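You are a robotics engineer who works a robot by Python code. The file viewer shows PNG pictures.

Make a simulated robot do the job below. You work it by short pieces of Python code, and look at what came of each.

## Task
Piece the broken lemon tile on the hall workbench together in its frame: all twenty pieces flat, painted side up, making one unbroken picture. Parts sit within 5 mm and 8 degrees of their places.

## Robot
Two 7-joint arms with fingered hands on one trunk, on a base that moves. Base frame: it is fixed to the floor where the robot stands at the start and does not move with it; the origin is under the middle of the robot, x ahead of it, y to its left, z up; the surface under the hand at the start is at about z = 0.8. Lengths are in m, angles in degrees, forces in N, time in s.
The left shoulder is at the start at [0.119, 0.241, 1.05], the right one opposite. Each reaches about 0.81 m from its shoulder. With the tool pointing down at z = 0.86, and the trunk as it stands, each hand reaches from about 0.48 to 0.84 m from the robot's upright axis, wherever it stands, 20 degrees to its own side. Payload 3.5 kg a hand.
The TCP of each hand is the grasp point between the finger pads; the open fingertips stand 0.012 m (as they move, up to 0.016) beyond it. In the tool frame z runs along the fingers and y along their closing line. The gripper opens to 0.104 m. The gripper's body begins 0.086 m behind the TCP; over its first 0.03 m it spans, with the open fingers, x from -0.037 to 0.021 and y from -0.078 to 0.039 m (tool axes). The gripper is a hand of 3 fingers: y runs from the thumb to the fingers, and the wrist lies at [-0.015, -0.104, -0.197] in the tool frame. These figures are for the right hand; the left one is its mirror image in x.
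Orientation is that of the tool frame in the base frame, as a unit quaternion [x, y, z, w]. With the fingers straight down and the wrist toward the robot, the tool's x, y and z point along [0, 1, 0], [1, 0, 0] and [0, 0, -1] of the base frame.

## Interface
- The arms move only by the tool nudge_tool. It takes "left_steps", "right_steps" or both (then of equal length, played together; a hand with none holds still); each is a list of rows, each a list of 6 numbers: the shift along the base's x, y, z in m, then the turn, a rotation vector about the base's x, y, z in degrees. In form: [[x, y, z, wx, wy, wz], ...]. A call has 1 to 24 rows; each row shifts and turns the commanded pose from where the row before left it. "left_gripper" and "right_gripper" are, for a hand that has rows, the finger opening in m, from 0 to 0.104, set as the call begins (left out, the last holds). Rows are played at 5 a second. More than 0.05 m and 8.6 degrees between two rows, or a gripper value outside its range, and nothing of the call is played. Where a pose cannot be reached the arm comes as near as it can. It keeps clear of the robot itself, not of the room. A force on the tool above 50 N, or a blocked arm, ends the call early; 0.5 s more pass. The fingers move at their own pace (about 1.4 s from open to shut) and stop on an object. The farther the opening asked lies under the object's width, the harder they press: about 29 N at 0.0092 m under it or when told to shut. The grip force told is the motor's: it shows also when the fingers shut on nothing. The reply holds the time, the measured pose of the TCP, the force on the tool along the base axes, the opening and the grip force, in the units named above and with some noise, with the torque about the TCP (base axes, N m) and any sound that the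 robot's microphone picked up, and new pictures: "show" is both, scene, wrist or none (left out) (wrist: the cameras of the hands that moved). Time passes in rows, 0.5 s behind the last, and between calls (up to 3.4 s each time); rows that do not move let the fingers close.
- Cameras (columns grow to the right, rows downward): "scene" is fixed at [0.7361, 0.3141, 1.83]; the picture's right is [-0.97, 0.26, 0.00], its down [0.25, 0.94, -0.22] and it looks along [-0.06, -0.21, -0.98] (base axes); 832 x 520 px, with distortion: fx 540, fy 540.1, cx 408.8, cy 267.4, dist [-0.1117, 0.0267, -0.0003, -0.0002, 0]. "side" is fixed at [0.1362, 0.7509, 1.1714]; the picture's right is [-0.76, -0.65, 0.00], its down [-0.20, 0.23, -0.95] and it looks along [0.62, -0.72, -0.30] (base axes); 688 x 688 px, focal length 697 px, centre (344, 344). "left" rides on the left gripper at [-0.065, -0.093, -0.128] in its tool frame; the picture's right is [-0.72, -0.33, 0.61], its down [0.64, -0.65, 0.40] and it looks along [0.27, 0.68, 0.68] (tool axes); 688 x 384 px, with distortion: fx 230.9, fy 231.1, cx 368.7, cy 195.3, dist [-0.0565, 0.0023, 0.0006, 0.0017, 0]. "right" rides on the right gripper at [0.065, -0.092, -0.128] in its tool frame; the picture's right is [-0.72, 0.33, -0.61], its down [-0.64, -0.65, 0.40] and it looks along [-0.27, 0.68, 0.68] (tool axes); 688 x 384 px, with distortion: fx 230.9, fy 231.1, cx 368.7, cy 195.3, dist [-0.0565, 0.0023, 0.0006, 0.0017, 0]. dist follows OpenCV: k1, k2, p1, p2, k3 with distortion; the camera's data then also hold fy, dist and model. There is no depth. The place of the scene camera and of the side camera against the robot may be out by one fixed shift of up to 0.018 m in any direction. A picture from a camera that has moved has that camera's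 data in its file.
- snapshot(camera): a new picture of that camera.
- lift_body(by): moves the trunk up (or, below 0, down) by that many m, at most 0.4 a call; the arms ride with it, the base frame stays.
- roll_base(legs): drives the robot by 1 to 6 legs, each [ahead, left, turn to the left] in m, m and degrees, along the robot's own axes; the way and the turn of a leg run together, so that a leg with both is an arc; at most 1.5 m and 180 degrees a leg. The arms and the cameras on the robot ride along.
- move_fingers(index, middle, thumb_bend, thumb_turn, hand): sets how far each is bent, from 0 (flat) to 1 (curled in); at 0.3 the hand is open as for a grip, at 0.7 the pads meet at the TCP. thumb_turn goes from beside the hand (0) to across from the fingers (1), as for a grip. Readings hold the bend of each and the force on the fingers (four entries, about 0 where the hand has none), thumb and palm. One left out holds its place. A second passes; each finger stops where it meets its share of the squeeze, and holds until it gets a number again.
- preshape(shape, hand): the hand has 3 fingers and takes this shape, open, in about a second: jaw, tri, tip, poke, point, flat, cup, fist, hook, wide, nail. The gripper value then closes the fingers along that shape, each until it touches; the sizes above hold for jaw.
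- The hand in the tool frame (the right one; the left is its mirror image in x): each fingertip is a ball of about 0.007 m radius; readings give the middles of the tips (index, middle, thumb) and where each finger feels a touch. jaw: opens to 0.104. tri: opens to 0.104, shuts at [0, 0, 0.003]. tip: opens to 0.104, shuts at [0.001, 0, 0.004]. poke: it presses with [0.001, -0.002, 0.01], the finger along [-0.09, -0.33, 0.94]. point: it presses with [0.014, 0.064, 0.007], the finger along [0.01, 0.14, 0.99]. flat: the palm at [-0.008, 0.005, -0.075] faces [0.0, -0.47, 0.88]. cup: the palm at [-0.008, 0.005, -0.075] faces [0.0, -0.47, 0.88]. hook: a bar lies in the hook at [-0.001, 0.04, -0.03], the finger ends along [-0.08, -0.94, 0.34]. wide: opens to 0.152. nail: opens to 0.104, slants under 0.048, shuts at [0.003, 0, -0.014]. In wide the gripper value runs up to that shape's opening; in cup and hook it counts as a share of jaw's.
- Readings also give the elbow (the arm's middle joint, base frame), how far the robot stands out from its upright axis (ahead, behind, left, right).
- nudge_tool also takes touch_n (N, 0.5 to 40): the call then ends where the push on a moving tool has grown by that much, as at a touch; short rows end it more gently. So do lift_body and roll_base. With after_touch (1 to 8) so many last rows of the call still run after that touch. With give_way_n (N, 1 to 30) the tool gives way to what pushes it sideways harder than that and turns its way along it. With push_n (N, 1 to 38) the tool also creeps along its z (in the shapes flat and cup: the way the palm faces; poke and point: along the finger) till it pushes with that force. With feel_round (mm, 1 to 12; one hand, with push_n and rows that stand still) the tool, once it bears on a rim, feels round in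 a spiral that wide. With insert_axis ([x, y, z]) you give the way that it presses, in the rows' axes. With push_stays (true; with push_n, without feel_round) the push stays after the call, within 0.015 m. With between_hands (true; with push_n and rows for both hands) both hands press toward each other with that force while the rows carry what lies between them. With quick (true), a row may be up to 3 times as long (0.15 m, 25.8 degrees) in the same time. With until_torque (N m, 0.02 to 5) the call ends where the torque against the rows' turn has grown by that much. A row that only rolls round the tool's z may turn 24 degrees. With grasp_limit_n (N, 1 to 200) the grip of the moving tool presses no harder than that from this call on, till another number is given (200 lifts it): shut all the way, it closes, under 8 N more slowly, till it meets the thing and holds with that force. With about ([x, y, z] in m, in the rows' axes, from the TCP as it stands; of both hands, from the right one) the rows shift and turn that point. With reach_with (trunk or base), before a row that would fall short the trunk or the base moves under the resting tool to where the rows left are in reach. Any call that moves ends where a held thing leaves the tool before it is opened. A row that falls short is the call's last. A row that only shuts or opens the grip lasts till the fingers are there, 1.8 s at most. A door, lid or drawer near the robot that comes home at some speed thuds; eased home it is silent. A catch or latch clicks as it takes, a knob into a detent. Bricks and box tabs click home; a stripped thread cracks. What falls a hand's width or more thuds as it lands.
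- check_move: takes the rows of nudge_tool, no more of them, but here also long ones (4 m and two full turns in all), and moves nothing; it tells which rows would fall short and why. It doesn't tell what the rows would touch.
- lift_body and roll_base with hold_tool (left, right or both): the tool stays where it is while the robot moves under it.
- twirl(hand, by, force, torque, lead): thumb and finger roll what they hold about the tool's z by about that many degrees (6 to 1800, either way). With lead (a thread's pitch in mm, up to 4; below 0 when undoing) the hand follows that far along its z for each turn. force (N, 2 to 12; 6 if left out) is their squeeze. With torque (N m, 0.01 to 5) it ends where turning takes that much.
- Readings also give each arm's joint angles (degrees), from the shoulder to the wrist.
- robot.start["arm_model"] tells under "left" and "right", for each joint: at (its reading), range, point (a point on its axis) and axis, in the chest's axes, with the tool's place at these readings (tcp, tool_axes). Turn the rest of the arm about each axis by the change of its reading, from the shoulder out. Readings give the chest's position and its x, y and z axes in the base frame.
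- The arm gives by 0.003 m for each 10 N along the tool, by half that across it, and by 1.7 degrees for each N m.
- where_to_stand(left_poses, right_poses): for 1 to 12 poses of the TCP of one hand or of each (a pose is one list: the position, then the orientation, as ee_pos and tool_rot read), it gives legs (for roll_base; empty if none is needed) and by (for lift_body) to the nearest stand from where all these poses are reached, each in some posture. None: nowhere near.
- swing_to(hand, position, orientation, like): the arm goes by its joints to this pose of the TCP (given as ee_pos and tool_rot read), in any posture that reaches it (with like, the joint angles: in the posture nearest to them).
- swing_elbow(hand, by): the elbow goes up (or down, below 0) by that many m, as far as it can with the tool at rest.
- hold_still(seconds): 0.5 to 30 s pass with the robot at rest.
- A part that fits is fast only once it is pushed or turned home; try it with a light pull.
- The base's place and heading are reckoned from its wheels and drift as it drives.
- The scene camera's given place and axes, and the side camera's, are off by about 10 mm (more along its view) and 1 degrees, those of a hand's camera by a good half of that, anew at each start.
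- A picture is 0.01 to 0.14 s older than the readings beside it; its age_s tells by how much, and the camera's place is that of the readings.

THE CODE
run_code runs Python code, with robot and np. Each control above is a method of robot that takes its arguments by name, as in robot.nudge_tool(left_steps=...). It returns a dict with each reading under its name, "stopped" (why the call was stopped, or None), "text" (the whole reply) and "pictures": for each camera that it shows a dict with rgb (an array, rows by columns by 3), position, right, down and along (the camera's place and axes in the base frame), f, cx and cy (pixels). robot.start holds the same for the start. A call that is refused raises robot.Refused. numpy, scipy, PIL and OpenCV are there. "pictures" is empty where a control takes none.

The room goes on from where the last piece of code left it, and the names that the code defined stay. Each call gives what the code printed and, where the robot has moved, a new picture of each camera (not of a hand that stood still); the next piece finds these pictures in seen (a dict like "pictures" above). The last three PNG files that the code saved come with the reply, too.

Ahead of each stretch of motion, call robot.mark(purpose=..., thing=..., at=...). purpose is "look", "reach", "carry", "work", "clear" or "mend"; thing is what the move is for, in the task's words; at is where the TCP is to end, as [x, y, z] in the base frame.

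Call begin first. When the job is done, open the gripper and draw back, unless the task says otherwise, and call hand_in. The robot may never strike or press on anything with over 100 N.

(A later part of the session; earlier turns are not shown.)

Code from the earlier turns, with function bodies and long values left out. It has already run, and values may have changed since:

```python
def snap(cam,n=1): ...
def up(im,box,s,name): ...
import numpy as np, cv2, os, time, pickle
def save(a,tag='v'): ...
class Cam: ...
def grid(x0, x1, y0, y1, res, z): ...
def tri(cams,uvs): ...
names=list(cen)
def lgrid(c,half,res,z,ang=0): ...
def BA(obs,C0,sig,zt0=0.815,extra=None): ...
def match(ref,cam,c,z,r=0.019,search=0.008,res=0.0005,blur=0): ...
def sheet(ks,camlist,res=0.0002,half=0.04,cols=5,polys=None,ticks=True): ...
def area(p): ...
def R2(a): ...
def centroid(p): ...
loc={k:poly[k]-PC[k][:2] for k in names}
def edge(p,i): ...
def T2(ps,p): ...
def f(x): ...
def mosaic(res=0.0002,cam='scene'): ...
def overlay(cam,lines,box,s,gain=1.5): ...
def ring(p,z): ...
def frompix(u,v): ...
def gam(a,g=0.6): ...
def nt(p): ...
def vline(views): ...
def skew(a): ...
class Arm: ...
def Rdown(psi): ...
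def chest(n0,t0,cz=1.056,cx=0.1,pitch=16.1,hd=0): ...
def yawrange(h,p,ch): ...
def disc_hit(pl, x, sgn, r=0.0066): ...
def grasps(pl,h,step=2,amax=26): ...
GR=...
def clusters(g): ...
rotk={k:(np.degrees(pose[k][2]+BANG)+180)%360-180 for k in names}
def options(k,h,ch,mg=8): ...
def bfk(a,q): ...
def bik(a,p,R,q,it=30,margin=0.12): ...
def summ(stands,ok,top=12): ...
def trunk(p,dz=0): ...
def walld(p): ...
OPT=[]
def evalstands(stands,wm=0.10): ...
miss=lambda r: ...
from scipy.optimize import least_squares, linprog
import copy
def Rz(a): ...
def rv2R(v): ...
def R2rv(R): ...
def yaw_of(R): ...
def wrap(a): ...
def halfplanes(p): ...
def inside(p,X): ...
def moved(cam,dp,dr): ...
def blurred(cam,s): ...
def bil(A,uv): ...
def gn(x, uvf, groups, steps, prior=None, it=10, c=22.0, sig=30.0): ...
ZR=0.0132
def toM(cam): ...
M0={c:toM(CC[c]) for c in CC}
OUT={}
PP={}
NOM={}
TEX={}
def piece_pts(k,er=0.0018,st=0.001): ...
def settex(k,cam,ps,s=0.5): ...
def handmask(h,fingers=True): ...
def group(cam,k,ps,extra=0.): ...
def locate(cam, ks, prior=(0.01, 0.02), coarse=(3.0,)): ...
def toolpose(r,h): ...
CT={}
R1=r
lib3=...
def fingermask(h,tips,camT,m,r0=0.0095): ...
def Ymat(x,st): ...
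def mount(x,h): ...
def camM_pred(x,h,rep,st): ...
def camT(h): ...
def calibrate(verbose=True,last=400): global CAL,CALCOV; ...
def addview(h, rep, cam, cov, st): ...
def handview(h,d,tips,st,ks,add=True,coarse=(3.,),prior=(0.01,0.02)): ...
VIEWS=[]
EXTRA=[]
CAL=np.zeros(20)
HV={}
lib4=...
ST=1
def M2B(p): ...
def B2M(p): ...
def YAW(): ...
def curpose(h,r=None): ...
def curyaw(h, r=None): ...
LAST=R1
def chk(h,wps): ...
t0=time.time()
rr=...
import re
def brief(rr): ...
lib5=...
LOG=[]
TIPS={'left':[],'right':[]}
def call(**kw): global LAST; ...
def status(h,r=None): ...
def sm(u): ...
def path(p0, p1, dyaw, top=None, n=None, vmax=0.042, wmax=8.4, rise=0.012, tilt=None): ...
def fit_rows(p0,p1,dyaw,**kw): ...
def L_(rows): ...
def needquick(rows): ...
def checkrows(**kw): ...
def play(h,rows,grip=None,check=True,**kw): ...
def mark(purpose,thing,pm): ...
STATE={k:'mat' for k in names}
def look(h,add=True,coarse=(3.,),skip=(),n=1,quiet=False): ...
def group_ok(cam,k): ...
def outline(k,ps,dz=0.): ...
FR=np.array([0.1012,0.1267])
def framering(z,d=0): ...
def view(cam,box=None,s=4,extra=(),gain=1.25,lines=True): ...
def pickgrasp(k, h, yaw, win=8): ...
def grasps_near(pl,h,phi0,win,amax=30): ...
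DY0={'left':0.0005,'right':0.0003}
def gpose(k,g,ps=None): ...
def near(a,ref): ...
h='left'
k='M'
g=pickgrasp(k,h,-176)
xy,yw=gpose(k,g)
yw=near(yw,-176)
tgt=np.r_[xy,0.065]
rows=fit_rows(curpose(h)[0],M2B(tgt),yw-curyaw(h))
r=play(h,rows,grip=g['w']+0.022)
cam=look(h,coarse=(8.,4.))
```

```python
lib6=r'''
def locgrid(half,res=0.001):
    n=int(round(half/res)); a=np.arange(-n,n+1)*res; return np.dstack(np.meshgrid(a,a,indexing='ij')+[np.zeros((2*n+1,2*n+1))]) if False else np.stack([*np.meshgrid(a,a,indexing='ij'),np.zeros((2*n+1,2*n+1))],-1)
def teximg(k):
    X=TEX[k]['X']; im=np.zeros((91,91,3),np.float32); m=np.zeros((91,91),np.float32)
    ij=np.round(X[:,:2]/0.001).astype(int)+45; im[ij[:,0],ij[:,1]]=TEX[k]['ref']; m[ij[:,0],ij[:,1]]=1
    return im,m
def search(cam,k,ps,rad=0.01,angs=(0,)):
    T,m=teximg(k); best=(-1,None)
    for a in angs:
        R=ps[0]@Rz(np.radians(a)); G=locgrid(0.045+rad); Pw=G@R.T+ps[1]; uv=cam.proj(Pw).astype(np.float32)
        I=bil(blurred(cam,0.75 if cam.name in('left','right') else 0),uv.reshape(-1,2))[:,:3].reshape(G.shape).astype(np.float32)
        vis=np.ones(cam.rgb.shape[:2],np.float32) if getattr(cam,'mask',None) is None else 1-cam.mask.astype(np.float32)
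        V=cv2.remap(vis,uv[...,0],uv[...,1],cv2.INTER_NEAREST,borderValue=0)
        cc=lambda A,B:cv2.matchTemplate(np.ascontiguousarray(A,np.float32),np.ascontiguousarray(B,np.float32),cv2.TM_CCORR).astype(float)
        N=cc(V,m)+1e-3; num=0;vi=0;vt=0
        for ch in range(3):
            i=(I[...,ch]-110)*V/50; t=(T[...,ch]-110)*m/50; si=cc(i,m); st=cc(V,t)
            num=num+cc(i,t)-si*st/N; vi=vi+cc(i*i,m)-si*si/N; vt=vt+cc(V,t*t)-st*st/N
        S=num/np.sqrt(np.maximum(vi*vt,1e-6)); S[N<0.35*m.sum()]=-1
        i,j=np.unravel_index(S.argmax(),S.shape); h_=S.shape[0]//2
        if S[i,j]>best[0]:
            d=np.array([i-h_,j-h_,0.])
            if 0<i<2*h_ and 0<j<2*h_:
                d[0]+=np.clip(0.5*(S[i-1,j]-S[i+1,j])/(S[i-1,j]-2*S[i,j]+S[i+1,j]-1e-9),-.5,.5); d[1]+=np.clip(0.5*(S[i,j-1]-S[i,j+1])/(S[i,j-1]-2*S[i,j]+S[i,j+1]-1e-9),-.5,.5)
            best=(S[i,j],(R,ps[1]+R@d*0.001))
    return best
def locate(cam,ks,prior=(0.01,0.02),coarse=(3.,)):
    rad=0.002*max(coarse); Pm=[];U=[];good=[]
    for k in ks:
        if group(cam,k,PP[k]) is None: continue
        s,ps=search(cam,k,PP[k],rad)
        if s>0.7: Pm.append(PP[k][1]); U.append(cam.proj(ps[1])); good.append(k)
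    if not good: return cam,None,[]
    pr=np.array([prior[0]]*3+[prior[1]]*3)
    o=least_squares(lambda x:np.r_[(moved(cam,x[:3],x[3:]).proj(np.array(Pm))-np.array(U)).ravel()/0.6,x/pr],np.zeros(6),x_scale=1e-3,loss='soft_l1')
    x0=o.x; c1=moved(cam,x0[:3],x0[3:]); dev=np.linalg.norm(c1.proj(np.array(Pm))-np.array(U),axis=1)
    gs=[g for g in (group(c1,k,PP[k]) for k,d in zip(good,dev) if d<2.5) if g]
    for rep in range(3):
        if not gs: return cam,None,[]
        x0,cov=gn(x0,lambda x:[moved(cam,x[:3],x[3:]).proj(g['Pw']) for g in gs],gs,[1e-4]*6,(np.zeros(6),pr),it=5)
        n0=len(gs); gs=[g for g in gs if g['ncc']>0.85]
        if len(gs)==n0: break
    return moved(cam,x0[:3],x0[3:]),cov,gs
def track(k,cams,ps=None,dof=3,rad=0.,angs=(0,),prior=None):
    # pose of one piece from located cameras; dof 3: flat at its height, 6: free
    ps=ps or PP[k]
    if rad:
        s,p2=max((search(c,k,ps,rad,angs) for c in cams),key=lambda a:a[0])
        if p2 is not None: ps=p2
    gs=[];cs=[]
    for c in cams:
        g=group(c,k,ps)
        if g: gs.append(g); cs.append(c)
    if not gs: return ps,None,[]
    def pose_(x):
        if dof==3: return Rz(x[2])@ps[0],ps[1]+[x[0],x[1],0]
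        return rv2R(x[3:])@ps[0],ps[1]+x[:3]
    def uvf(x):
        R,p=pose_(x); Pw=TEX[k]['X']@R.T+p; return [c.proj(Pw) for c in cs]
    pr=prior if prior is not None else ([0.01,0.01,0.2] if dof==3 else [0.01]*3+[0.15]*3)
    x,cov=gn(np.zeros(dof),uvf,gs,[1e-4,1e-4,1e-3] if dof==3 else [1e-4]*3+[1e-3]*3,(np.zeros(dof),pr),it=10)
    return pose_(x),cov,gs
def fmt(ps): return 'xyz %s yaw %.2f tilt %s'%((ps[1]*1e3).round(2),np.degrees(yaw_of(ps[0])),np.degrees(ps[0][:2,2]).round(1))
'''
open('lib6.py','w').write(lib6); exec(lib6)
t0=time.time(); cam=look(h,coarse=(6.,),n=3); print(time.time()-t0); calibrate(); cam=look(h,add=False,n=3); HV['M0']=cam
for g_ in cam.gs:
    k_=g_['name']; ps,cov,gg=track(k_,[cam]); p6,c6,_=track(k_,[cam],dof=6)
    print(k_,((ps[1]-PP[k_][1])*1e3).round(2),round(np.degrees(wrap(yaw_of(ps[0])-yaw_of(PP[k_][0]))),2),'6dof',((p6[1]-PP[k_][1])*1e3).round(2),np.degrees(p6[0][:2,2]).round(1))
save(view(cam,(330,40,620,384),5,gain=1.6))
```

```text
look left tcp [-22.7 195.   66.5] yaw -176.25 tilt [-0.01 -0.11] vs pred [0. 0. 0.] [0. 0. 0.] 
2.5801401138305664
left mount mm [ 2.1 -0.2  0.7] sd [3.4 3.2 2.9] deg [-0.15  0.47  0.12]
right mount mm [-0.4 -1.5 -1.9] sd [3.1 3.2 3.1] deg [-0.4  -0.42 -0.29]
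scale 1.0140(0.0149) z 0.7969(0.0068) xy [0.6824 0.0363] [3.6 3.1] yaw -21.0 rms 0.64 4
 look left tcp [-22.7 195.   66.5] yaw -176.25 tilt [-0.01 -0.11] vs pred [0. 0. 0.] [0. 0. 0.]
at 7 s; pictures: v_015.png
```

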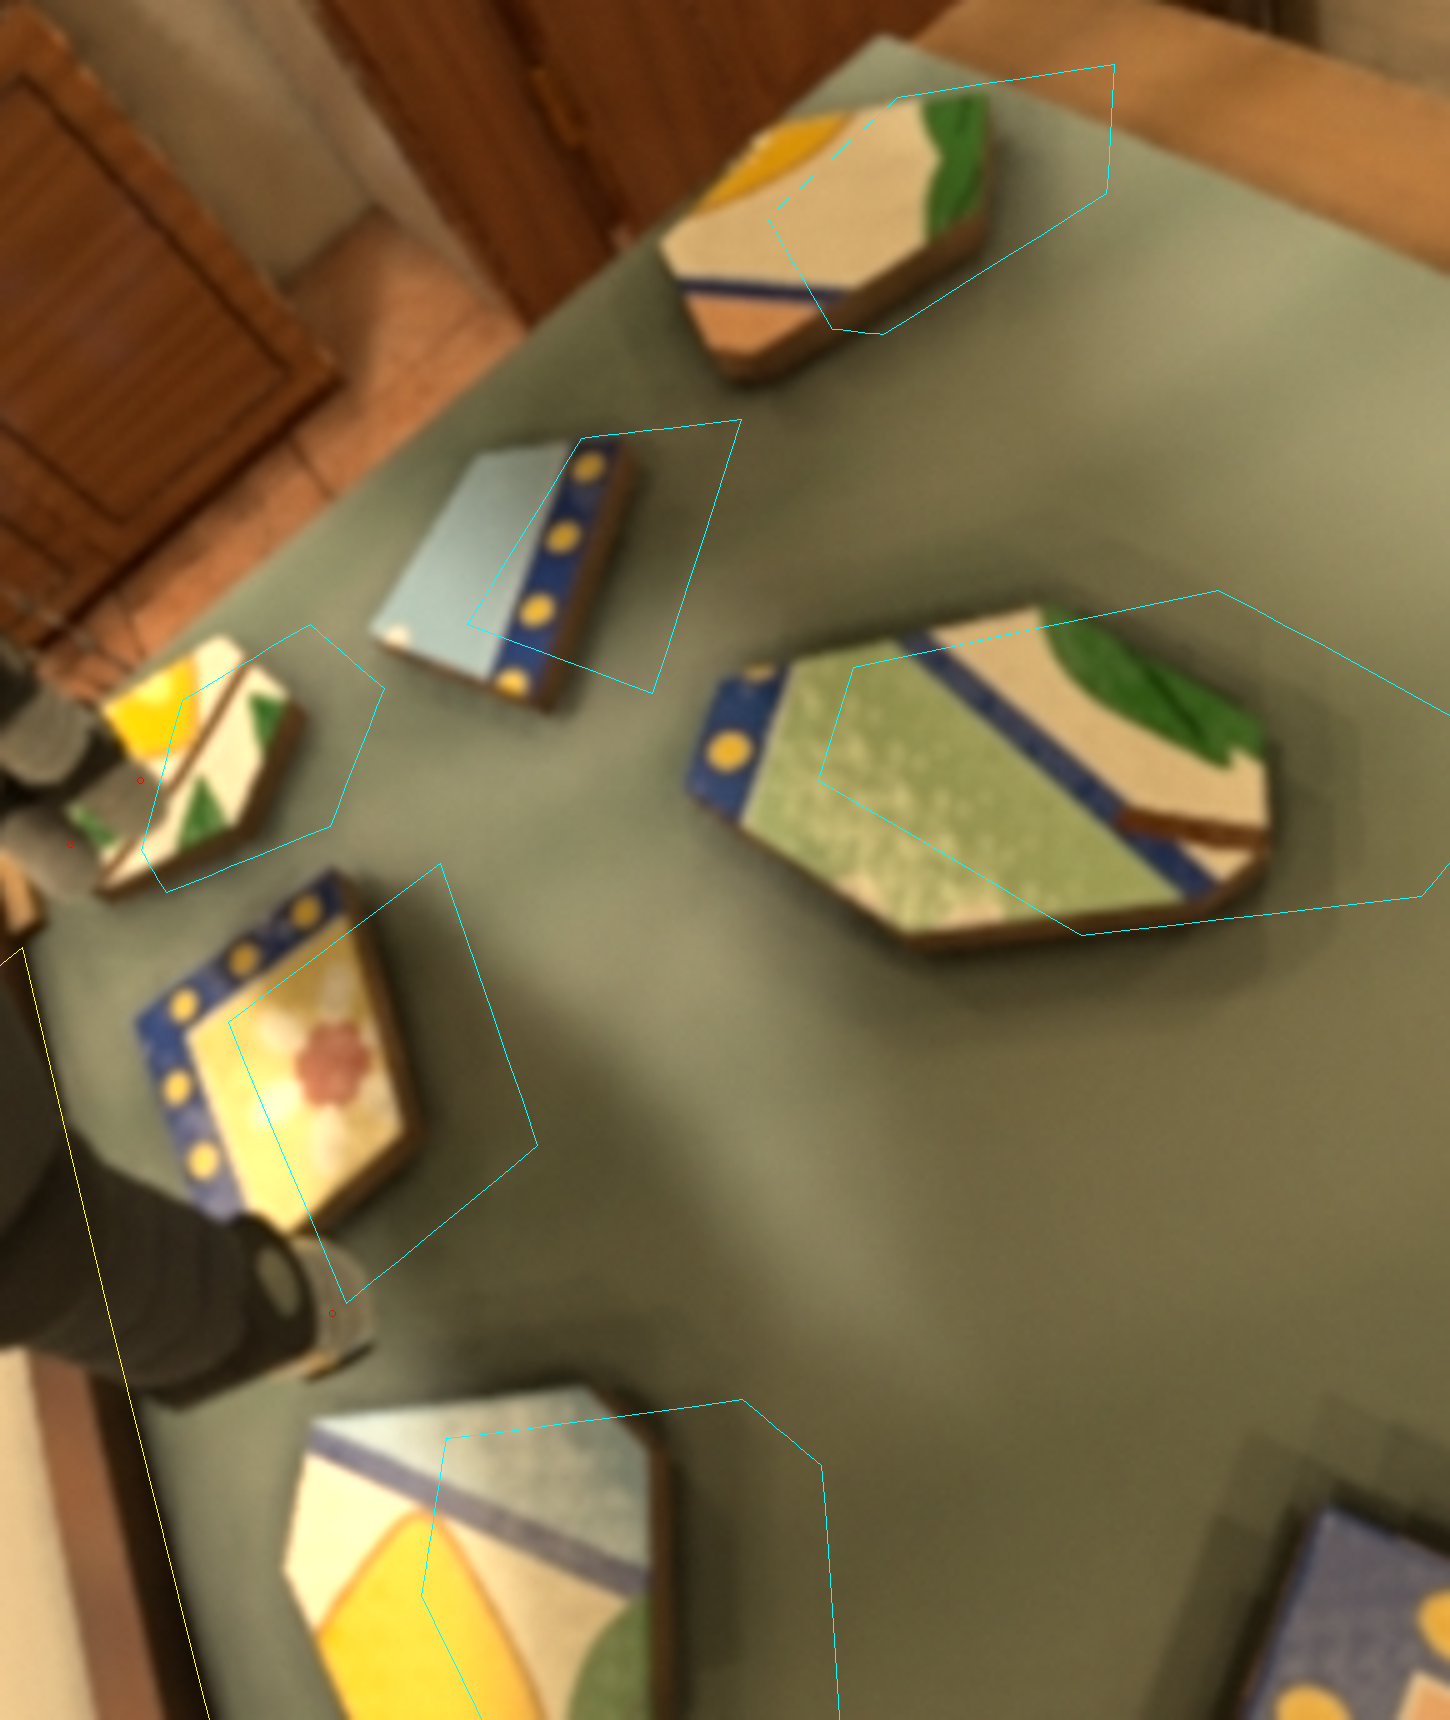

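```python
d=snap(h,3); rep=Cam(d); rep.name=h; c0=camM_pred(CAL,h,rep,ST); c0.mask=fingermask(h,LAST[h+'_fingertips'],camT(h),handmask(h))
for k_ in 'MNPQTL':
    s,ps=search(c0,k_,PP[k_],0.035); print(k_,round(s,2),((ps[1]-PP[k_][1])*1e3).round(1))
cam,cov,gs=locate(c0,list('MNPQTL'),prior=(0.02,0.03),coarse=(17,))
print(((cam.p-c0.p)*1e3).round(1),np.degrees(R2rv(cam.R@c0.R.T)).round(2),(np.sqrt(np.diag(cov))[:3]*1e3).round(2),[(g['name'],round(g['ncc'],2)) for g in gs])
cT=camT(h); Rt=cam.R@cT.R.T; pt=cam.p-Rt@cT.p/(1+CAL[12]); cam.tool=(Rt,pt); print(pt)
def fixedcam(name,n=1):
    c=copy.copy(M0[name]); c.rgb=snap(name,n)['rgb']; c.cache={}; return c
sd=fixedcam('side'); Rb,pb=toolpose(LAST,h)
tipsA=[B2M(pb+Rb@np.array(t)) for t in LAST['left_fingertips']]; tipsB=[pt+Rt@np.array(t) for t in LAST['left_fingertips']]
Rb,pb=toolpose(LAST,'right'); tipsR=[B2M(pb+Rb@np.array(t)) for t in LAST['right_fingertips']]
a=overlay(sd,[([t],(255,0,0)) for t in tipsA]+[([t],(0,255,0)) for t in tipsB],(195,310,305,430),8,2.)
b=overlay(sd,[([t],(255,0,0)) for t in tipsR],(495,110,605,230),8,2.)
save(np.hstack([np.array(a),np.array(b)]))
save(view(cam,(330,40,620,384),4,gain=1.6))
```

```text
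M 0.76 [-14.3 -21.1   0. ]
N 0.89 [-16.4 -20.3   0. ]
P 0.83 [-15.4 -17.5   0. ]
Q 0.92 [-13.2 -16.2   0. ]
T 0.95 [-15.6 -14.6   0. ]
L 0.81 [-11.2 -21.4   0. ]
[10.2 17.3 -6.2] [0.14 0.04 0.01] [0.24 0.19 0.29] [('N', np.float64(0.91)), ('Q', np.float64(0.95)), ('T', np.float64(0.97))]
[-0.01266176  0.21257905  0.06016806]
at 7 s; pictures: v_016.png, v_017.png
```

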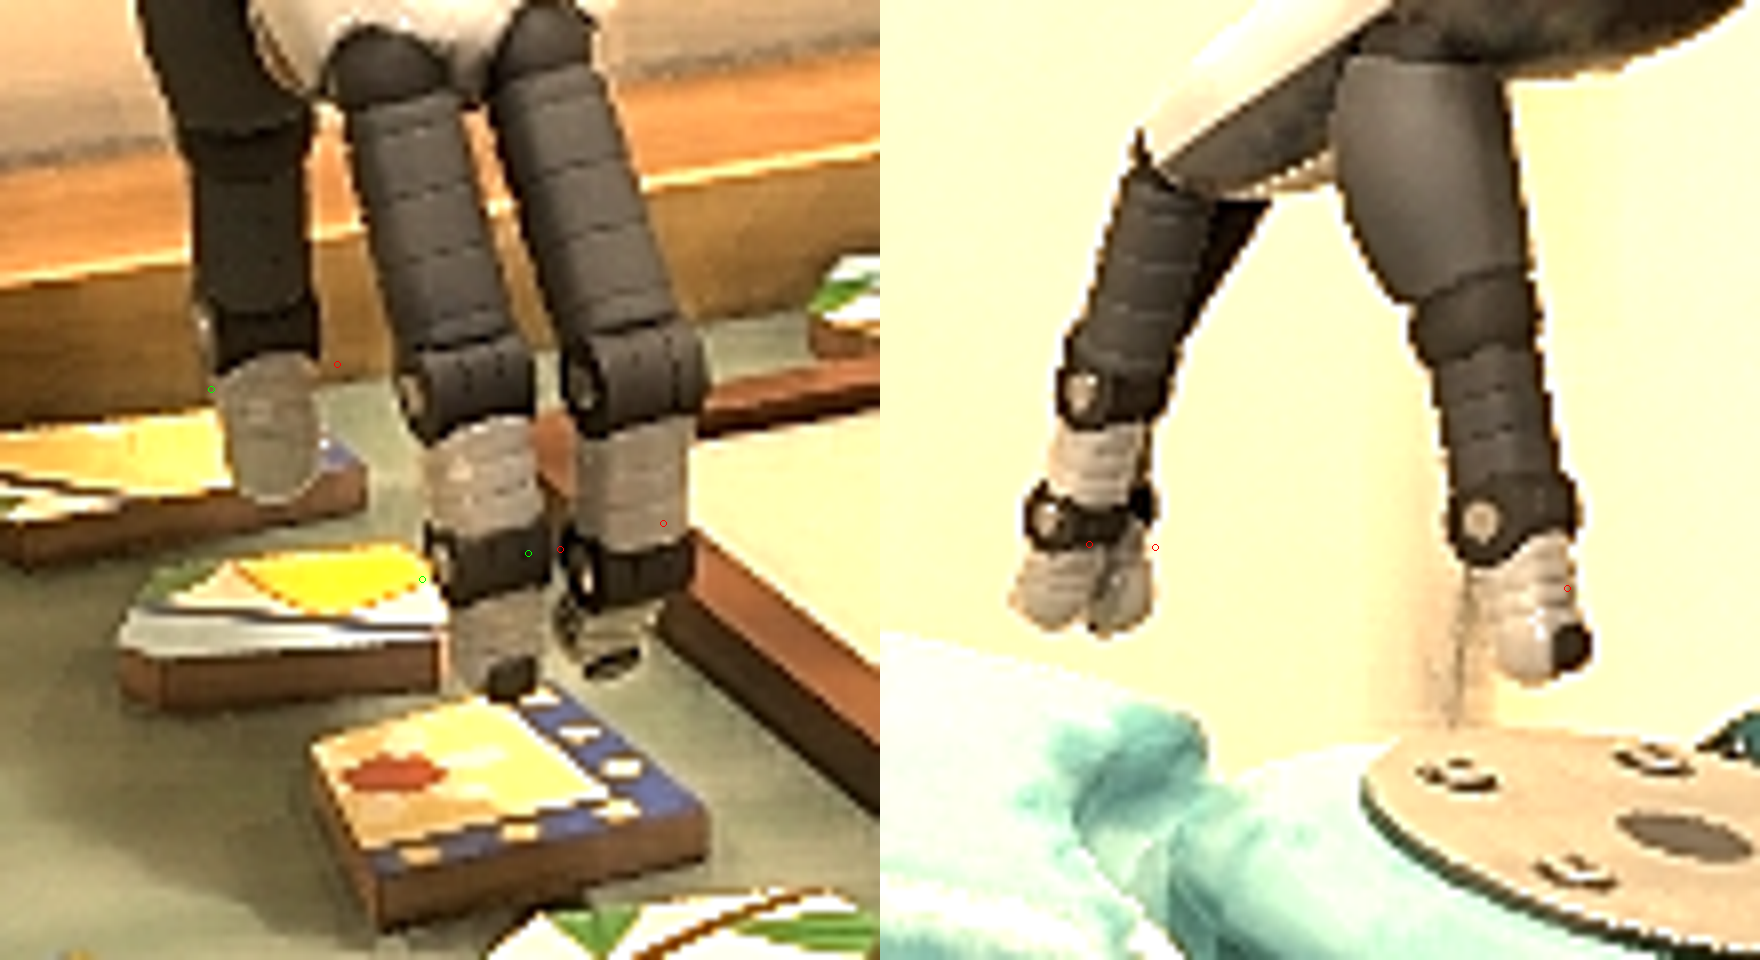

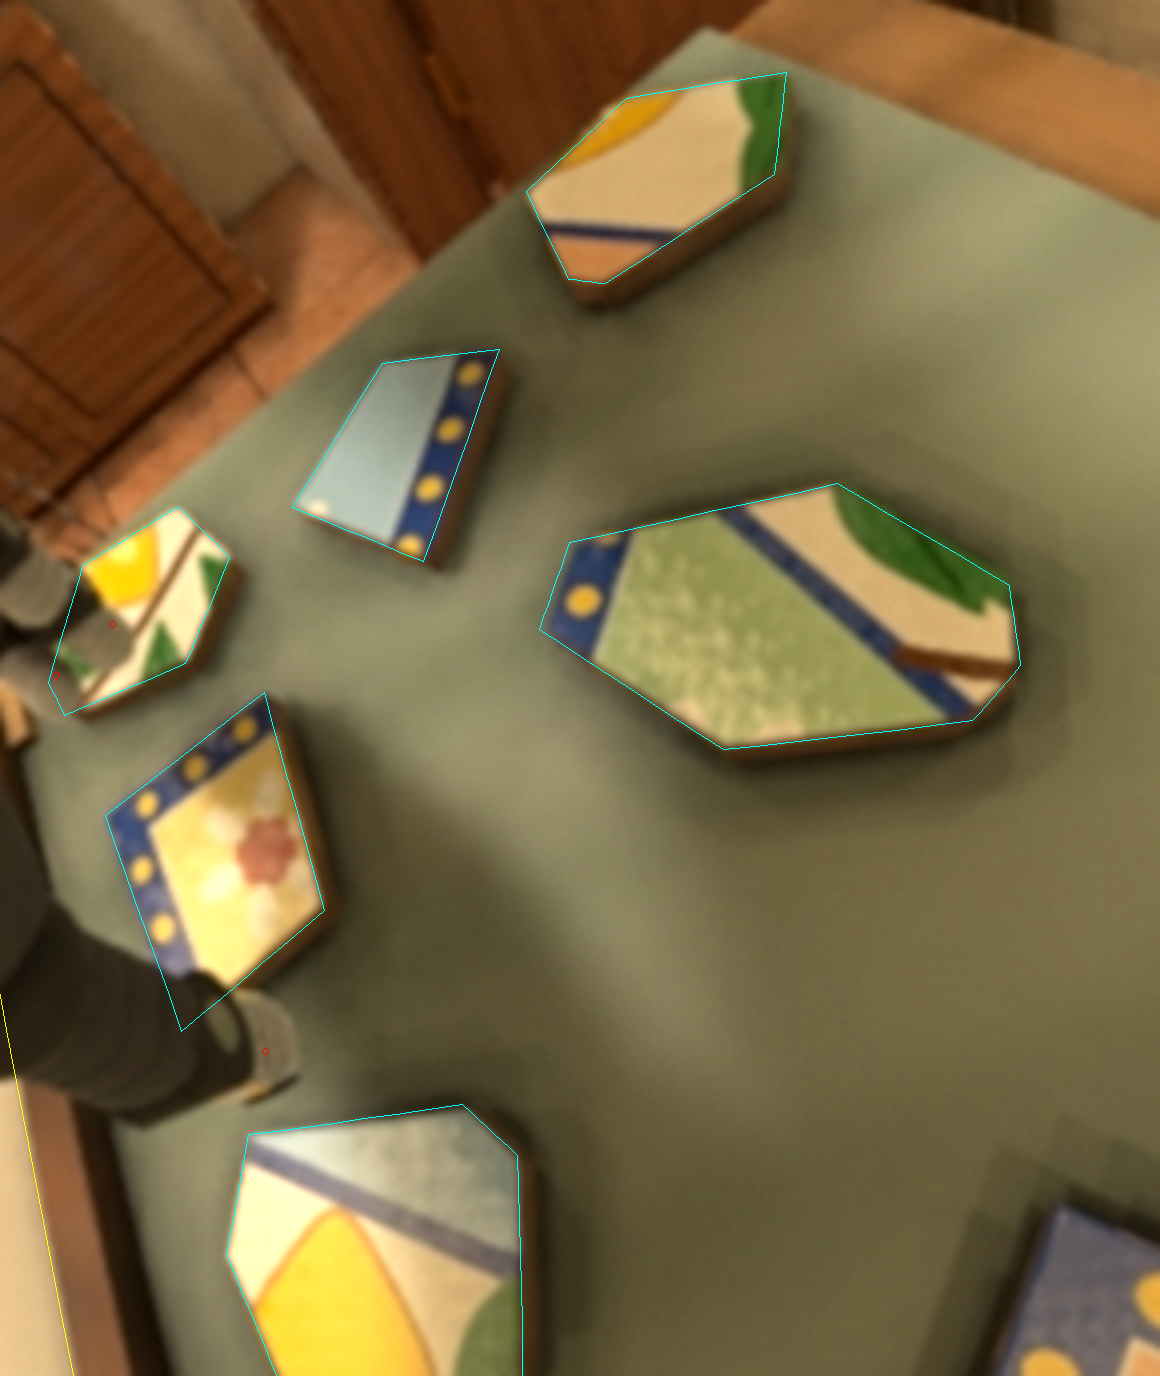

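```python
lib7=r'''
def gn(x,uvf,groups,steps,prior=None,it=10,c=16.,sig=30.):
    x=np.array(x,float); n=len(x)
    for g in groups:
        g.setdefault('w',g['w0'].copy())
        if 'Bs' not in g:
            u=g['xy']/0.025; g['Bs']=np.c_[np.ones(len(u)),u,u**2,u[:,0]*u[:,1]]
    for k in range(it):
        U=uvf(x); dU=[]
        for j in range(n):
            e=np.zeros(n); e[j]=steps[j]; dU.append([(a-b)/steps[j] for a,b in zip(uvf(x+e),U)])
        H=np.zeros((n,n)); b=np.zeros(n)
        for gi,g in enumerate(groups):
            S=bil(g['A'],U[gi]); I=S[:,:3]; ref=g['ref']; D=np.stack([dU[j][gi] for j in range(n)],-1); Bs=g['Bs']
            J=S[:,3:6,None]*D[:,None,0]+S[:,6:9,None]*D[:,None,1]
            for rep in range(3 if k==0 else 1):
                w=g['w']+1e-6; r=np.zeros_like(I); Jp=np.zeros_like(J)
                for ch in range(3):
                    X=np.c_[Bs*ref[:,ch:ch+1]/100,Bs]; Xw=X*w[:,None]
                    Hc=Xw.T@X; lam=np.diag([1e-5,.01,.01,.02,.02,.02,1e-4,.01,.01,.02,.02,.02])*w.sum()*0.3; Hi=np.linalg.inv(Hc+lam)
                    r[:,ch]=I[:,ch]-X@(Hi@(Xw.T@I[:,ch])); Jp[:,ch]=J[:,ch]-X@(Hi@(Xw.T@J[:,ch]))
                gain=np.sqrt((w[:,None]*I**2).sum()/(w[:,None]*ref**2).sum()); r/=gain; Jp/=gain
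                e2=(r**2).mean(1); cc=c*(2.0 if k<it//3 else 1.0)
                g['w']=g['w0']/(1+e2/cc**2)**2
            w=g['w']*g.get('k',1.); g['e']=np.sqrt(e2); g['rms']=np.sqrt((g['w']*e2).sum()/(g['w'].sum()+1e-6))
            if k==it-1:
                w0=g['w0']/(1+e2/40**2)+1e-9; Bw=Bs*w0[:,None]; Hi=np.linalg.inv(Bw.T@Bs+1e-3*np.eye(6))
                Im=I-Bs@(Hi@(Bw.T@I)); rm=ref-Bs@(Hi@(Bw.T@ref))
                g['ncc']=float((w0[:,None]*Im*rm).sum()/np.sqrt((w0[:,None]*Im**2).sum()*(w0[:,None]*rm**2).sum()+1e-9))
            Jw=(Jp*w[:,None,None]).reshape(-1,n); H+=Jw.T@Jp.reshape(-1,n)/sig**2; b+=Jw.T@r.ravel()/sig**2
        if prior is not None:
            H=H+np.diag(1/np.array(prior[1])**2); b=b+(x-prior[0])/np.array(prior[1])**2
        x=x-np.linalg.solve(H+1e-9*np.eye(n),b)
    return x,np.linalg.inv(H+1e-9*np.eye(n))
'''
open('lib7.py','w').write(lib7); exec(lib7)
exec(lib3.replace('x[0:3]/0.004,x[6:9]/0.004','x[0:3]/np.array([.005,.005,.01]),x[6:9]/np.array([.005,.005,.01])'))
exec(lib6.replace("g['ncc']>0.85","g['ncc']>0.8").replace('if s>0.7:','if s>0.62:'))
cam,cov,gs=locate(cam,list('MNPQTL'),prior=(0.02,0.03),coarse=(3,)); print([(g['name'],round(g['ncc'],2)) for g in gs],cam.p)
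rep.rgb=None; addview(h,rep,cam,cov,1)
def sideobs(PB,uv,sg):
    PB=np.array(PB); uv=np.array(uv)
    def fn(x):
        s,R,t=Ymat(x,1); return ((M0['side'].proj((PB-t)@R/s)-uv)/sg).ravel()
    return fn
Rb,pb=toolpose(LAST,'left'); EXTRA.append(sideobs([pb+Rb@np.array(t) for t in LAST['left_fingertips']],np.array([(492,650),(605,630),(272,452)])/8+[195,310]-.5,2.))
Rb,pb=toolpose(LAST,'right'); tr=[pb+Rb@np.array(t) for t in LAST['right_fingertips']]; print((M0['side'].proj(np.array(tipsR))-[495,110]+.5)*8+[880,0])
EXTRA.append(sideobs(tr,(np.array([(1052,597),(1112,600),(1540,648)])-[880,0])/8+[495,110]-.5,2.5))
calibrate(); print([fn(CAL).round(1) for fn in EXTRA])
cam=look(h,add=False,n=3); HV['M0']=cam; status(h)
for g_ in cam.gs:
    k_=g_['name']; ps,cov,gg=track(k_,[cam]); p6,c6,_=track(k_,[cam],dof=6)
    print(k_,((ps[1]-PP[k_][1])*1e3).round(2),round(np.degrees(wrap(yaw_of(ps[0])-yaw_of(PP[k_][0]))),2),'6dof',((p6[1]-PP[k_][1])*1e3).round(2),np.degrees(p6[0][:2,2]).round(1))
save(view(cam,(290,150,490,384),6,gain=1.6))
```

```text
[('M', 0.85), ('N', 0.97), ('P', 0.92), ('Q', 0.96), ('T', 0.98), ('L', 0.92)] [0.07381508 0.28346407 0.18436027]
[[1089.00502137  544.13931217]
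 [1155.8256103   547.31306934]
 [1567.45109756  588.22618203]]
left mount mm [ 3.2 -3.9 -7.3] sd [0.8 0.9 1. ] deg [0.02 0.59 0.26]
right mount mm [  1.9  -1.4 -10.9] sd [1.4 1.1 1.5] deg [-0.55 -0.32 -0.12]
scale 0.9902(0.0020) z 0.8136(0.0012) xy [0.6744 0.034 ] [0.7 0.5] yaw -21.25 rms 0.61 5
[array([ 0. ,  0.1, -0.5, -0.4, -0.2,  0.1]), array([ 0.3, -0. ,  0.6, -0.1,  0.1, -0.1])]
 look left tcp [-17.4 205.   51.1] yaw -175.94 tilt [-0.08 -0.13] vs pred [ 0.1  0.3 -0.1] [-0.02  0.07  0.06] Q0.96 L0.92 M0.86 P0.92 N0.96 T0.98 G0.96
 left t6.6 pM [-20.3 205.7  50.5] yaw -175.8 F [0.6, -1.2, -0.4] w 0.0778 grip 0.1 ff [0.0, 0.0, 0.1, 0.0, 0.0] q [120, 42, -113, 67, 122, -114, -151] elb [-0.18  0.28  0.29]
Q [0.11 0.1  0.  ] -0.08 6dof [-0.59  0.66 -1.92] [1.8 2.4]
L [0.3  0.14 0.  ] -0.23 6dof [-0.25 -1.93 -4.33] [1.2 1. ]
M [-0.21  0.1   0.  ] -0.34 6dof [-0.64 -0.17 -0.66] [-0.3  1. ]
P [-0.03 -0.    0.  ] 0.17 6dof [ 1.48 -0.11  1.62] [-0.4  0.8]
N [ 0.02 -0.12  0.  ] -0.05 6dof [2.35 0.67 2.12] [-1.3  0.4]
T [-0.03 -0.12  0.  ] -0.2 6dof [-1.95  0.88 -2.03] [ 0.6 -0.2]
G [-0.1  -0.08  0.  ] -0.17 6dof [-0.02  1.01  0.68] [-1.8 -0.5]
at 7 s; pictures: v_018.png
```

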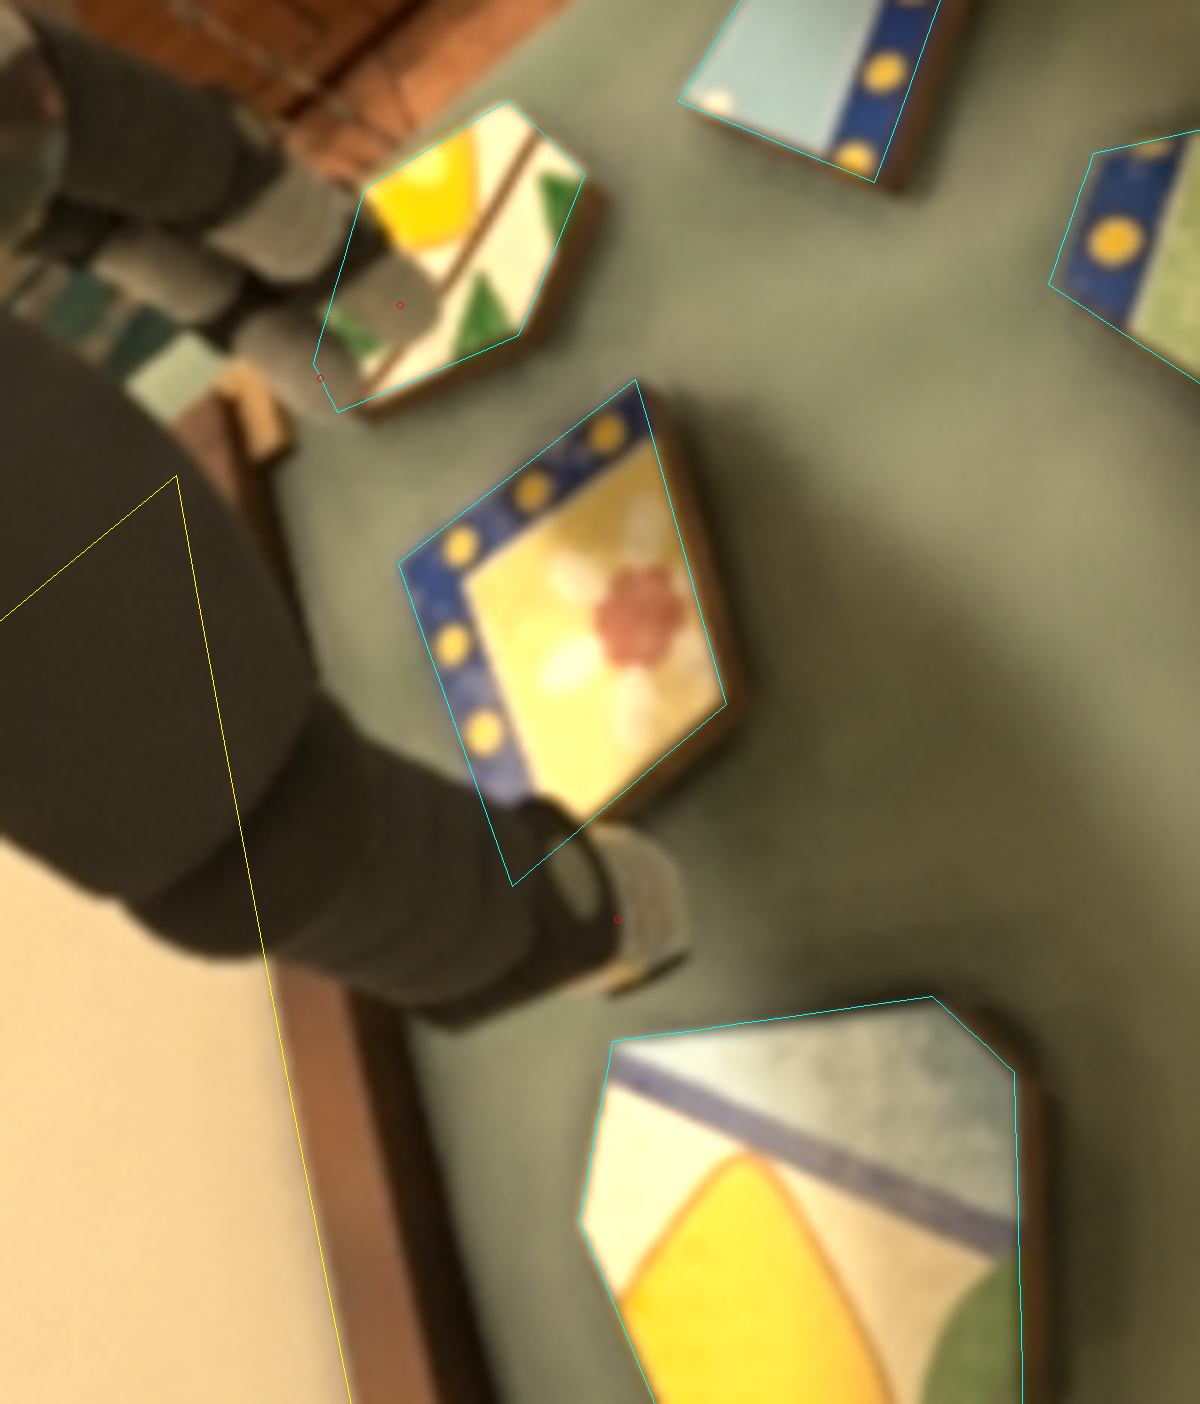

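```python
for hh,sgx in (('left',-1),('right',1)): CT[hh].p=np.array([sgx*0.065,-0.0926,-0.1278])
PAIRS=[]
def tool_now(cam): Rt,pt=cam.tool; return pt,np.degrees(np.arctan2(Rt[1,1],Rt[0,1]))
def dM2B(d): s,R,t=Ymat(CAL,ST); return s*R@np.asarray(d,float)
def retool(cam):
    cT=camT(cam.name); Rt=cam.R@cT.R.T; cam.tool=(Rt,cam.p-Rt@cT.p/(1+CAL[12]))
retool(cam); p,y=tool_now(cam); print(p,y,xy,yw)
d=dM2B(np.r_[xy,0.034]-p)
rows=np.array([np.r_[d*f,0,0,(near(yw,y)-y)*f] for f in (0.3,0.45,0.25)]+[[0,0,-0.008,0,0,0],[0,0,-0.005,0,0,0]])
mark('reach','yellow corner piece of the lemon tile',np.r_[xy,0.011])
r=play(h,rows); status(h); cam=look(h,n=2); calibrate()
save(view(cam,(290,150,490,384),5,gain=1.6))
sd=fixedcam('side'); save(overlay(sd,[([cam.tool[1]+cam.tool[0]@np.array(t)],(0,255,0)) for t in LAST['left_fingertips']],(195,340,305,440),8,2.))
```

```text
[-0.01788643  0.20454576  0.05086877] -175.93544173649866 [-0.02655408  0.19579887] -176.0
  >> left joints allow a turn about the tool's z of: [30.0, -300.0]
 left t8.0 pM [-30.  197.3  19.2] yaw -175.7 F [-0.6, 0.5, 0.5] w 0.0778 grip 0.1 ff [0.0, 0.0, 0.0, 0.0, 0.0] q [117, 43, -113, 71, 121, -110, -149] elb [-0.18  0.28  0.27]
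 look left tcp [-27.5 196.2  20.9] yaw -175.91 tilt [-0.07 -0.02] vs pred [ 1.8 -0.9  0.2] [ 0.11  0.07 -0.11] Q0.96 L0.89 M0.83 P0.92 N0.95 T0.98
left mount mm [ 3.  -3.4 -7.9] sd [0.8 0.8 0.9] deg [0.06 0.61 0.26]
right mount mm [  1.8  -1.2 -11.6] sd [1.3 1.1 1.4] deg [-0.56 -0.32 -0.11]
scale 0.9908(0.0016) z 0.8137(0.0012) xy [0.674  0.0343] [0.7 0.4] yaw -21.26 rms 0.78 6
at 8 s; pictures: scene, left, side, v_019.png, v_020.png
```

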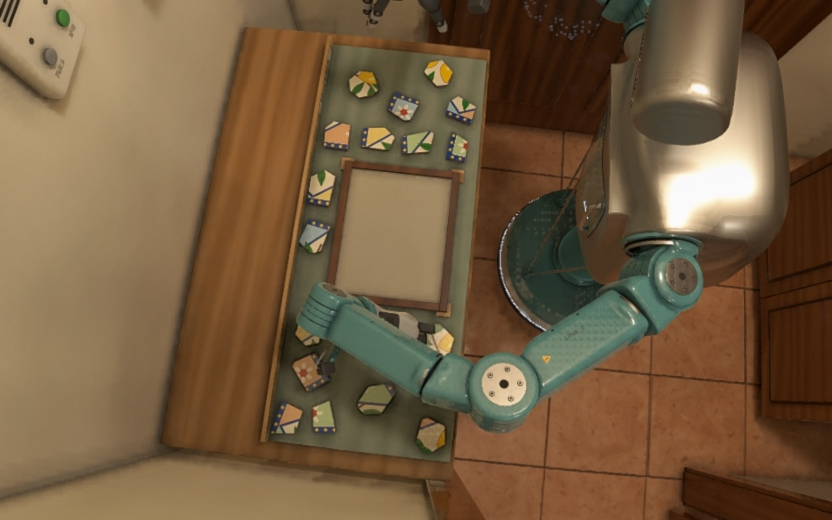

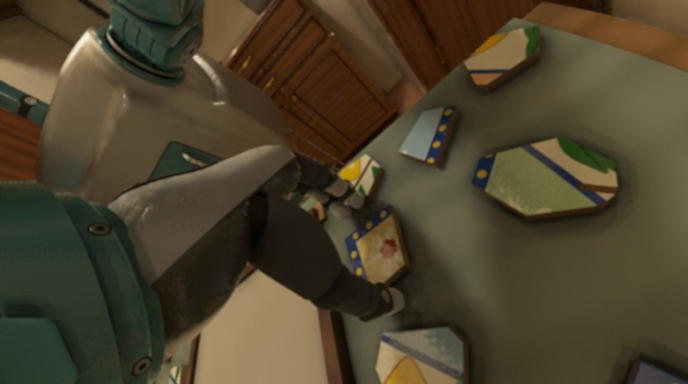

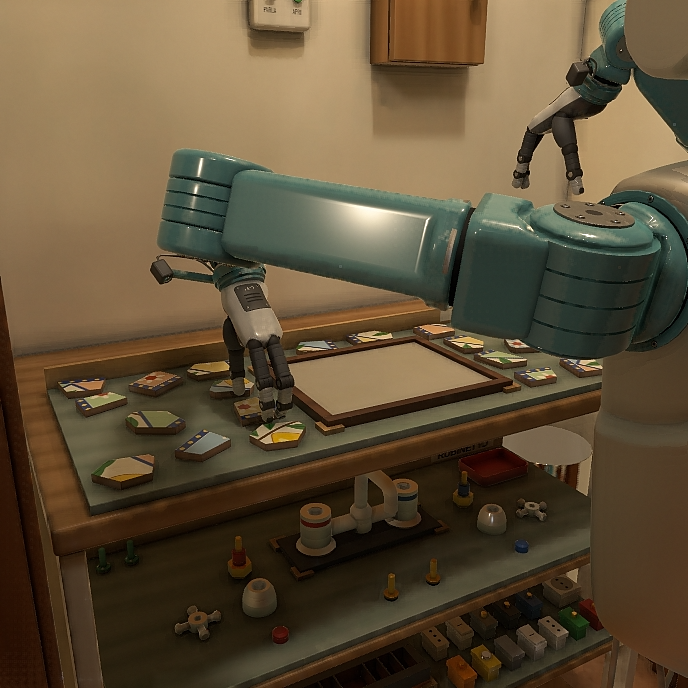

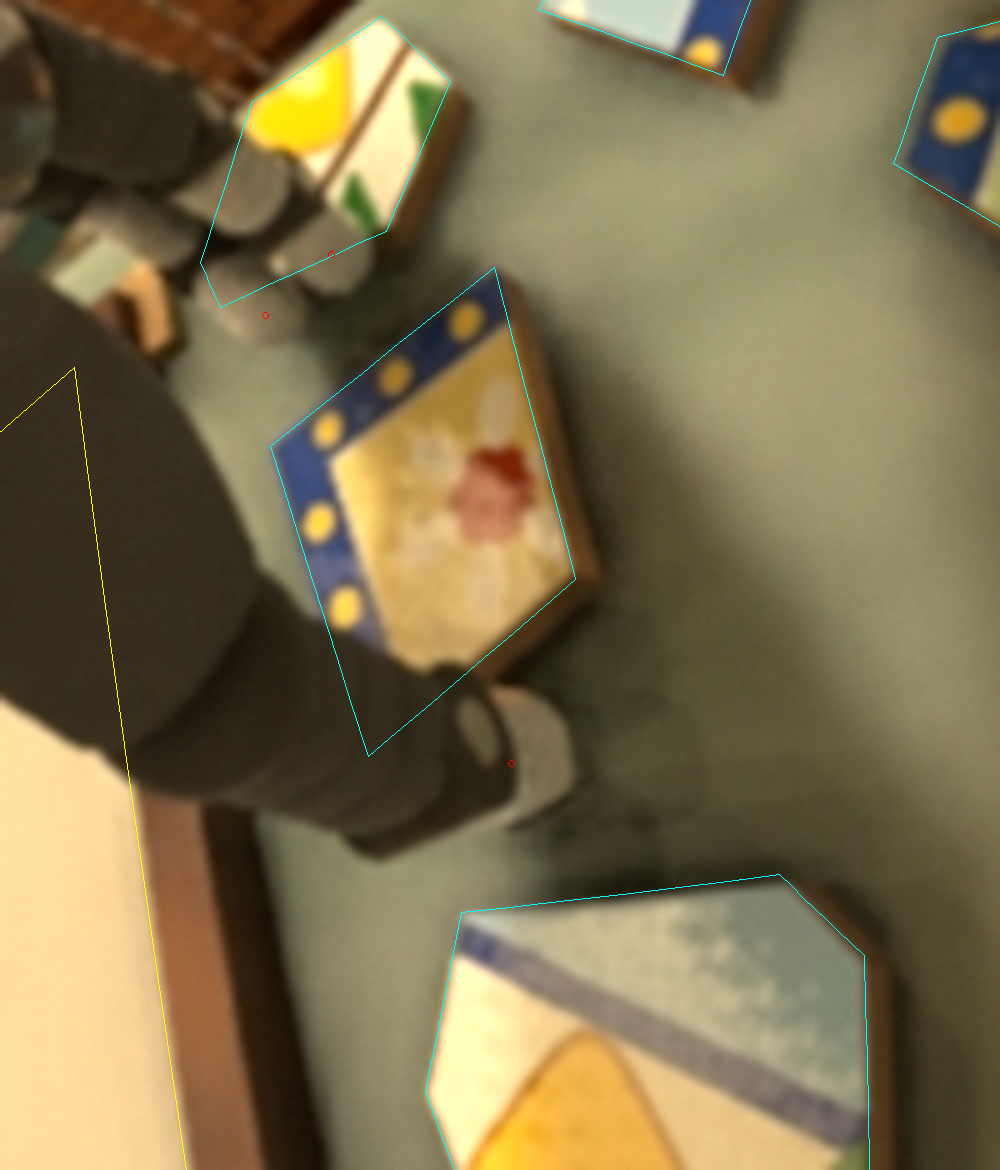

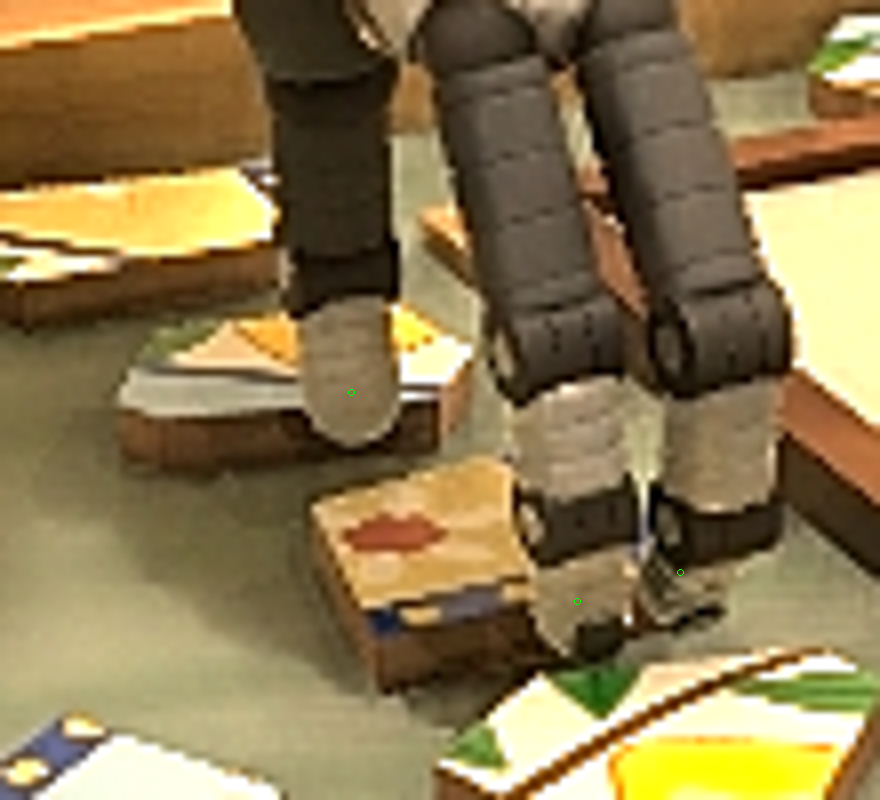

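```python
def polydist(p,X):
    # signed distance of points X to convex polygon p (positive outside)
    X=np.atleast_2d(X); a=p[None]; b=np.roll(p,-1,0)[None]; t=np.clip(((X[:,None]-a)*(b-a)).sum(-1)/((b-a)**2).sum(-1),0,1)
    d=np.linalg.norm(X[:,None]-(a+(b-a)*t[...,None]),axis=-1).min(1); return np.where(inside(p,X)>0,-d,d)
def wpoly(k,ps=None): R,p=ps or PP[k]; return OUT[k]@R[:2,:2].T+p[:2]
def tipsxy(h,xy,yaw,w):
    sg=1 if h=='right' else -1; f=np.array([np.cos(np.radians(yaw)),np.sin(np.radians(yaw))]); l=np.array([-f[1],f[0]])
    return np.array([xy+l*sg*0.006+f*(w/2+0.0068),xy-l*sg*0.011+f*(w/2+0.0068),xy-f*(w/2+0.0074)])
FOUT=framering(0,0.0145)[:4,:2]; RAILX=0.181
def clearances(h,k,xy,yaw,w):
    T=tipsxy(h,xy,yaw,w); own=polydist(wpoly(k),T)-0.007
    oth=np.min([polydist(wpoly(j),T) for j in names if j!=k and STATE[j]=='mat']+[polydist(FOUT,T),RAILX-T[:,0]],0)-0.007
    return own,oth
retool(cam); p,y=tool_now(cam); print(p,y)
for w in (0.078,0.070,0.066): print(w,[(c*1e3).round(1) for c in clearances(h,k,xy,yw,w)])
print(LAST['left_fingertips'])
```

```text
[-0.02798072  0.19640273  0.02063212] -175.8748543839259
0.078 [array([11.2, 10.5, 11.4]), array([0.5, 6.7, 8. ])]
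0.07 [array([7.2, 6.5, 7.4]), array([ 4.2, 10.4, 11.8])]
0.066 [array([5.2, 4.5, 5.4]), array([ 6.1, 12.3, 13.7])]
[[-0.0062, 0.0458, 0.0039], [0.011, 0.0453, 0.0036], [-0.0004, -0.0464, 0.0031]]
at 8 s; pictures: none, as the robot has not moved
```

```python
d=dM2B(np.r_[xy-p[:2],0])
rows=[[d[0],d[1],-0.001,0,0,0],[0,0,-0.002,0,0,0],[0,0,-0.002,0,0,0]]+[[0,0,-0.001,0,0,0]]*9
r=play(h,rows,grip=0.067,touch_n=2.5); status(h); print(r['left_fingertips']); print(r['text'])
cam=look(h,n=2)
ps,_,_=track(k,[cam]); print(fmt(ps),fmt(PP[k]))
sd=fixedcam('side'); save(np.hstack([np.array(view(cam,(290,150,490,350),4,gain=1.6)),np.array(overlay(sd,[([cam.tool[1]+cam.tool[0]@np.array(t)],(0,255,0)) for t in LAST['left_fingertips']],(195,340,305,440),8,2.))]))
```

```text
STOPPED: stopped in row 11 (left hand): the force on the tool changed by as much as was asked; the commanded pose now lies on the row's line, as far along as the tool got
  >> left joints allow a turn about the tool's z of: [30.0, -300.0] / stopped in row 11 (left hand): the force on the tool changed by as much as was asked; the commanded pose now lies on the row's line, as far along as the tool got
 left t10.7 pM [-27.6 196.5  10.3] yaw -175.7 F [-0.2, 0.8, 1.2] w 0.0679 grip 0.1 ff [0.0, 0.7, 0.0, 0.0, 0.1] q [116, 43, -113, 71, 120, -109, -149] elb [-0.18  0.28  0.27]
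[[-0.0056, 0.0401, 0.004], [0.0112, 0.0402, 0.0043], [0.0, -0.0417, 0.0029]]
time: 10.7
left_ee_pos: [0.7191, 0.2257, 0.8239]
left_tool_rot: [-0.595, 0.804, 0.001, -0.002]
left_ft_force: [-0.2, 0.8, 1.2]
left_moment: [0.01, 0.08, 0.02]
left_gripper_width: 0.0679
left_grasp_force: 0.1
left_shape: jaw
left_bend: [0.44, 0.44, 0.44, 0.99]
left_finger forces: [0.0, 0.7, 0.0, 0.0, 0.1, 0.1]
left_fingertips: [[-0.0056, 0.0401, 0.004], [0.0112, 0.0402, 0.0043], [0.0, -0.0417, 0.0029]]
left_touch: [-, [0.0072, 0.0413, 0.0123], -]
left_joint angles: [116.1, 43.3, -113.1, 71.1, 120.8, -109.6, -149.6]
left_elbow: [0.6079, 0.3563, 1.0796]
right_ee_pos: [0.5784, -0.2422, 1.0637]
right_tool_rot: [0.827, 0.563, 0.0, -0.001]
right_ft_force: [0.6, -0.6, 0.2]
right_moment: [0.02, 0.0, 0.02]
right_gripper_width: 0.1035
right_grasp_force: 0.0
right_shape: jaw
right_bend: [0.3, 0.3, 0.3, 0.97]
right_finger forces: [0.0, 0.0, 0.0, 0.0, 0.0, 0.0]
right_fingertips: [[0.0062, 0.0582, 0.0031], [-0.0116, 0.0588, 0.0044], [-0.0006, -0.0592, 0.0028]]
right_joint angles: [110.5, 29.0, -51.7, 105.3, 65.6, -115.5, 61.0]
right_elbow: [0.351, -0.3925, 1.089]
left joints allow a turn about the tool's z of: [30.0, -300.0]
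trunk travel left (down, up): [-0.148, 0.606]
robot x, y, heading: [0.1184, 0.0882, -21.6]
stands out: [0.674, 0.24, 0.499, 0.44]
chest position: [0.212, 0.0524, 1.0531]
chest axes: [[0.8936, -0.3504, -0.2806], [0.3651, 0.931, 0.0], [0.2612, -0.1025, 0.9598]]
stopped in row 11 (left hand): the force on the tool changed by as much as was asked; the commanded pose now lies on the row's line, as far along as the tool got
 look left tcp [-27.1 195.8  11.1] yaw -175.87 tilt [-0.2  -0.08] vs pred [-0.5  0.2  1.1] [-0.02  0.13 -0.03] L0.84 Q0.96 M0.88 P0.91 N0.95 T0.97
xyz [-27.43 195.29   9.  ] yaw -176.90 tilt [0. 0.] xyz [-27.38 194.74   9.  ] yaw -177.76 tilt [0. 0.]
at 11 s; pictures: scene, left, side, v_021.png
```

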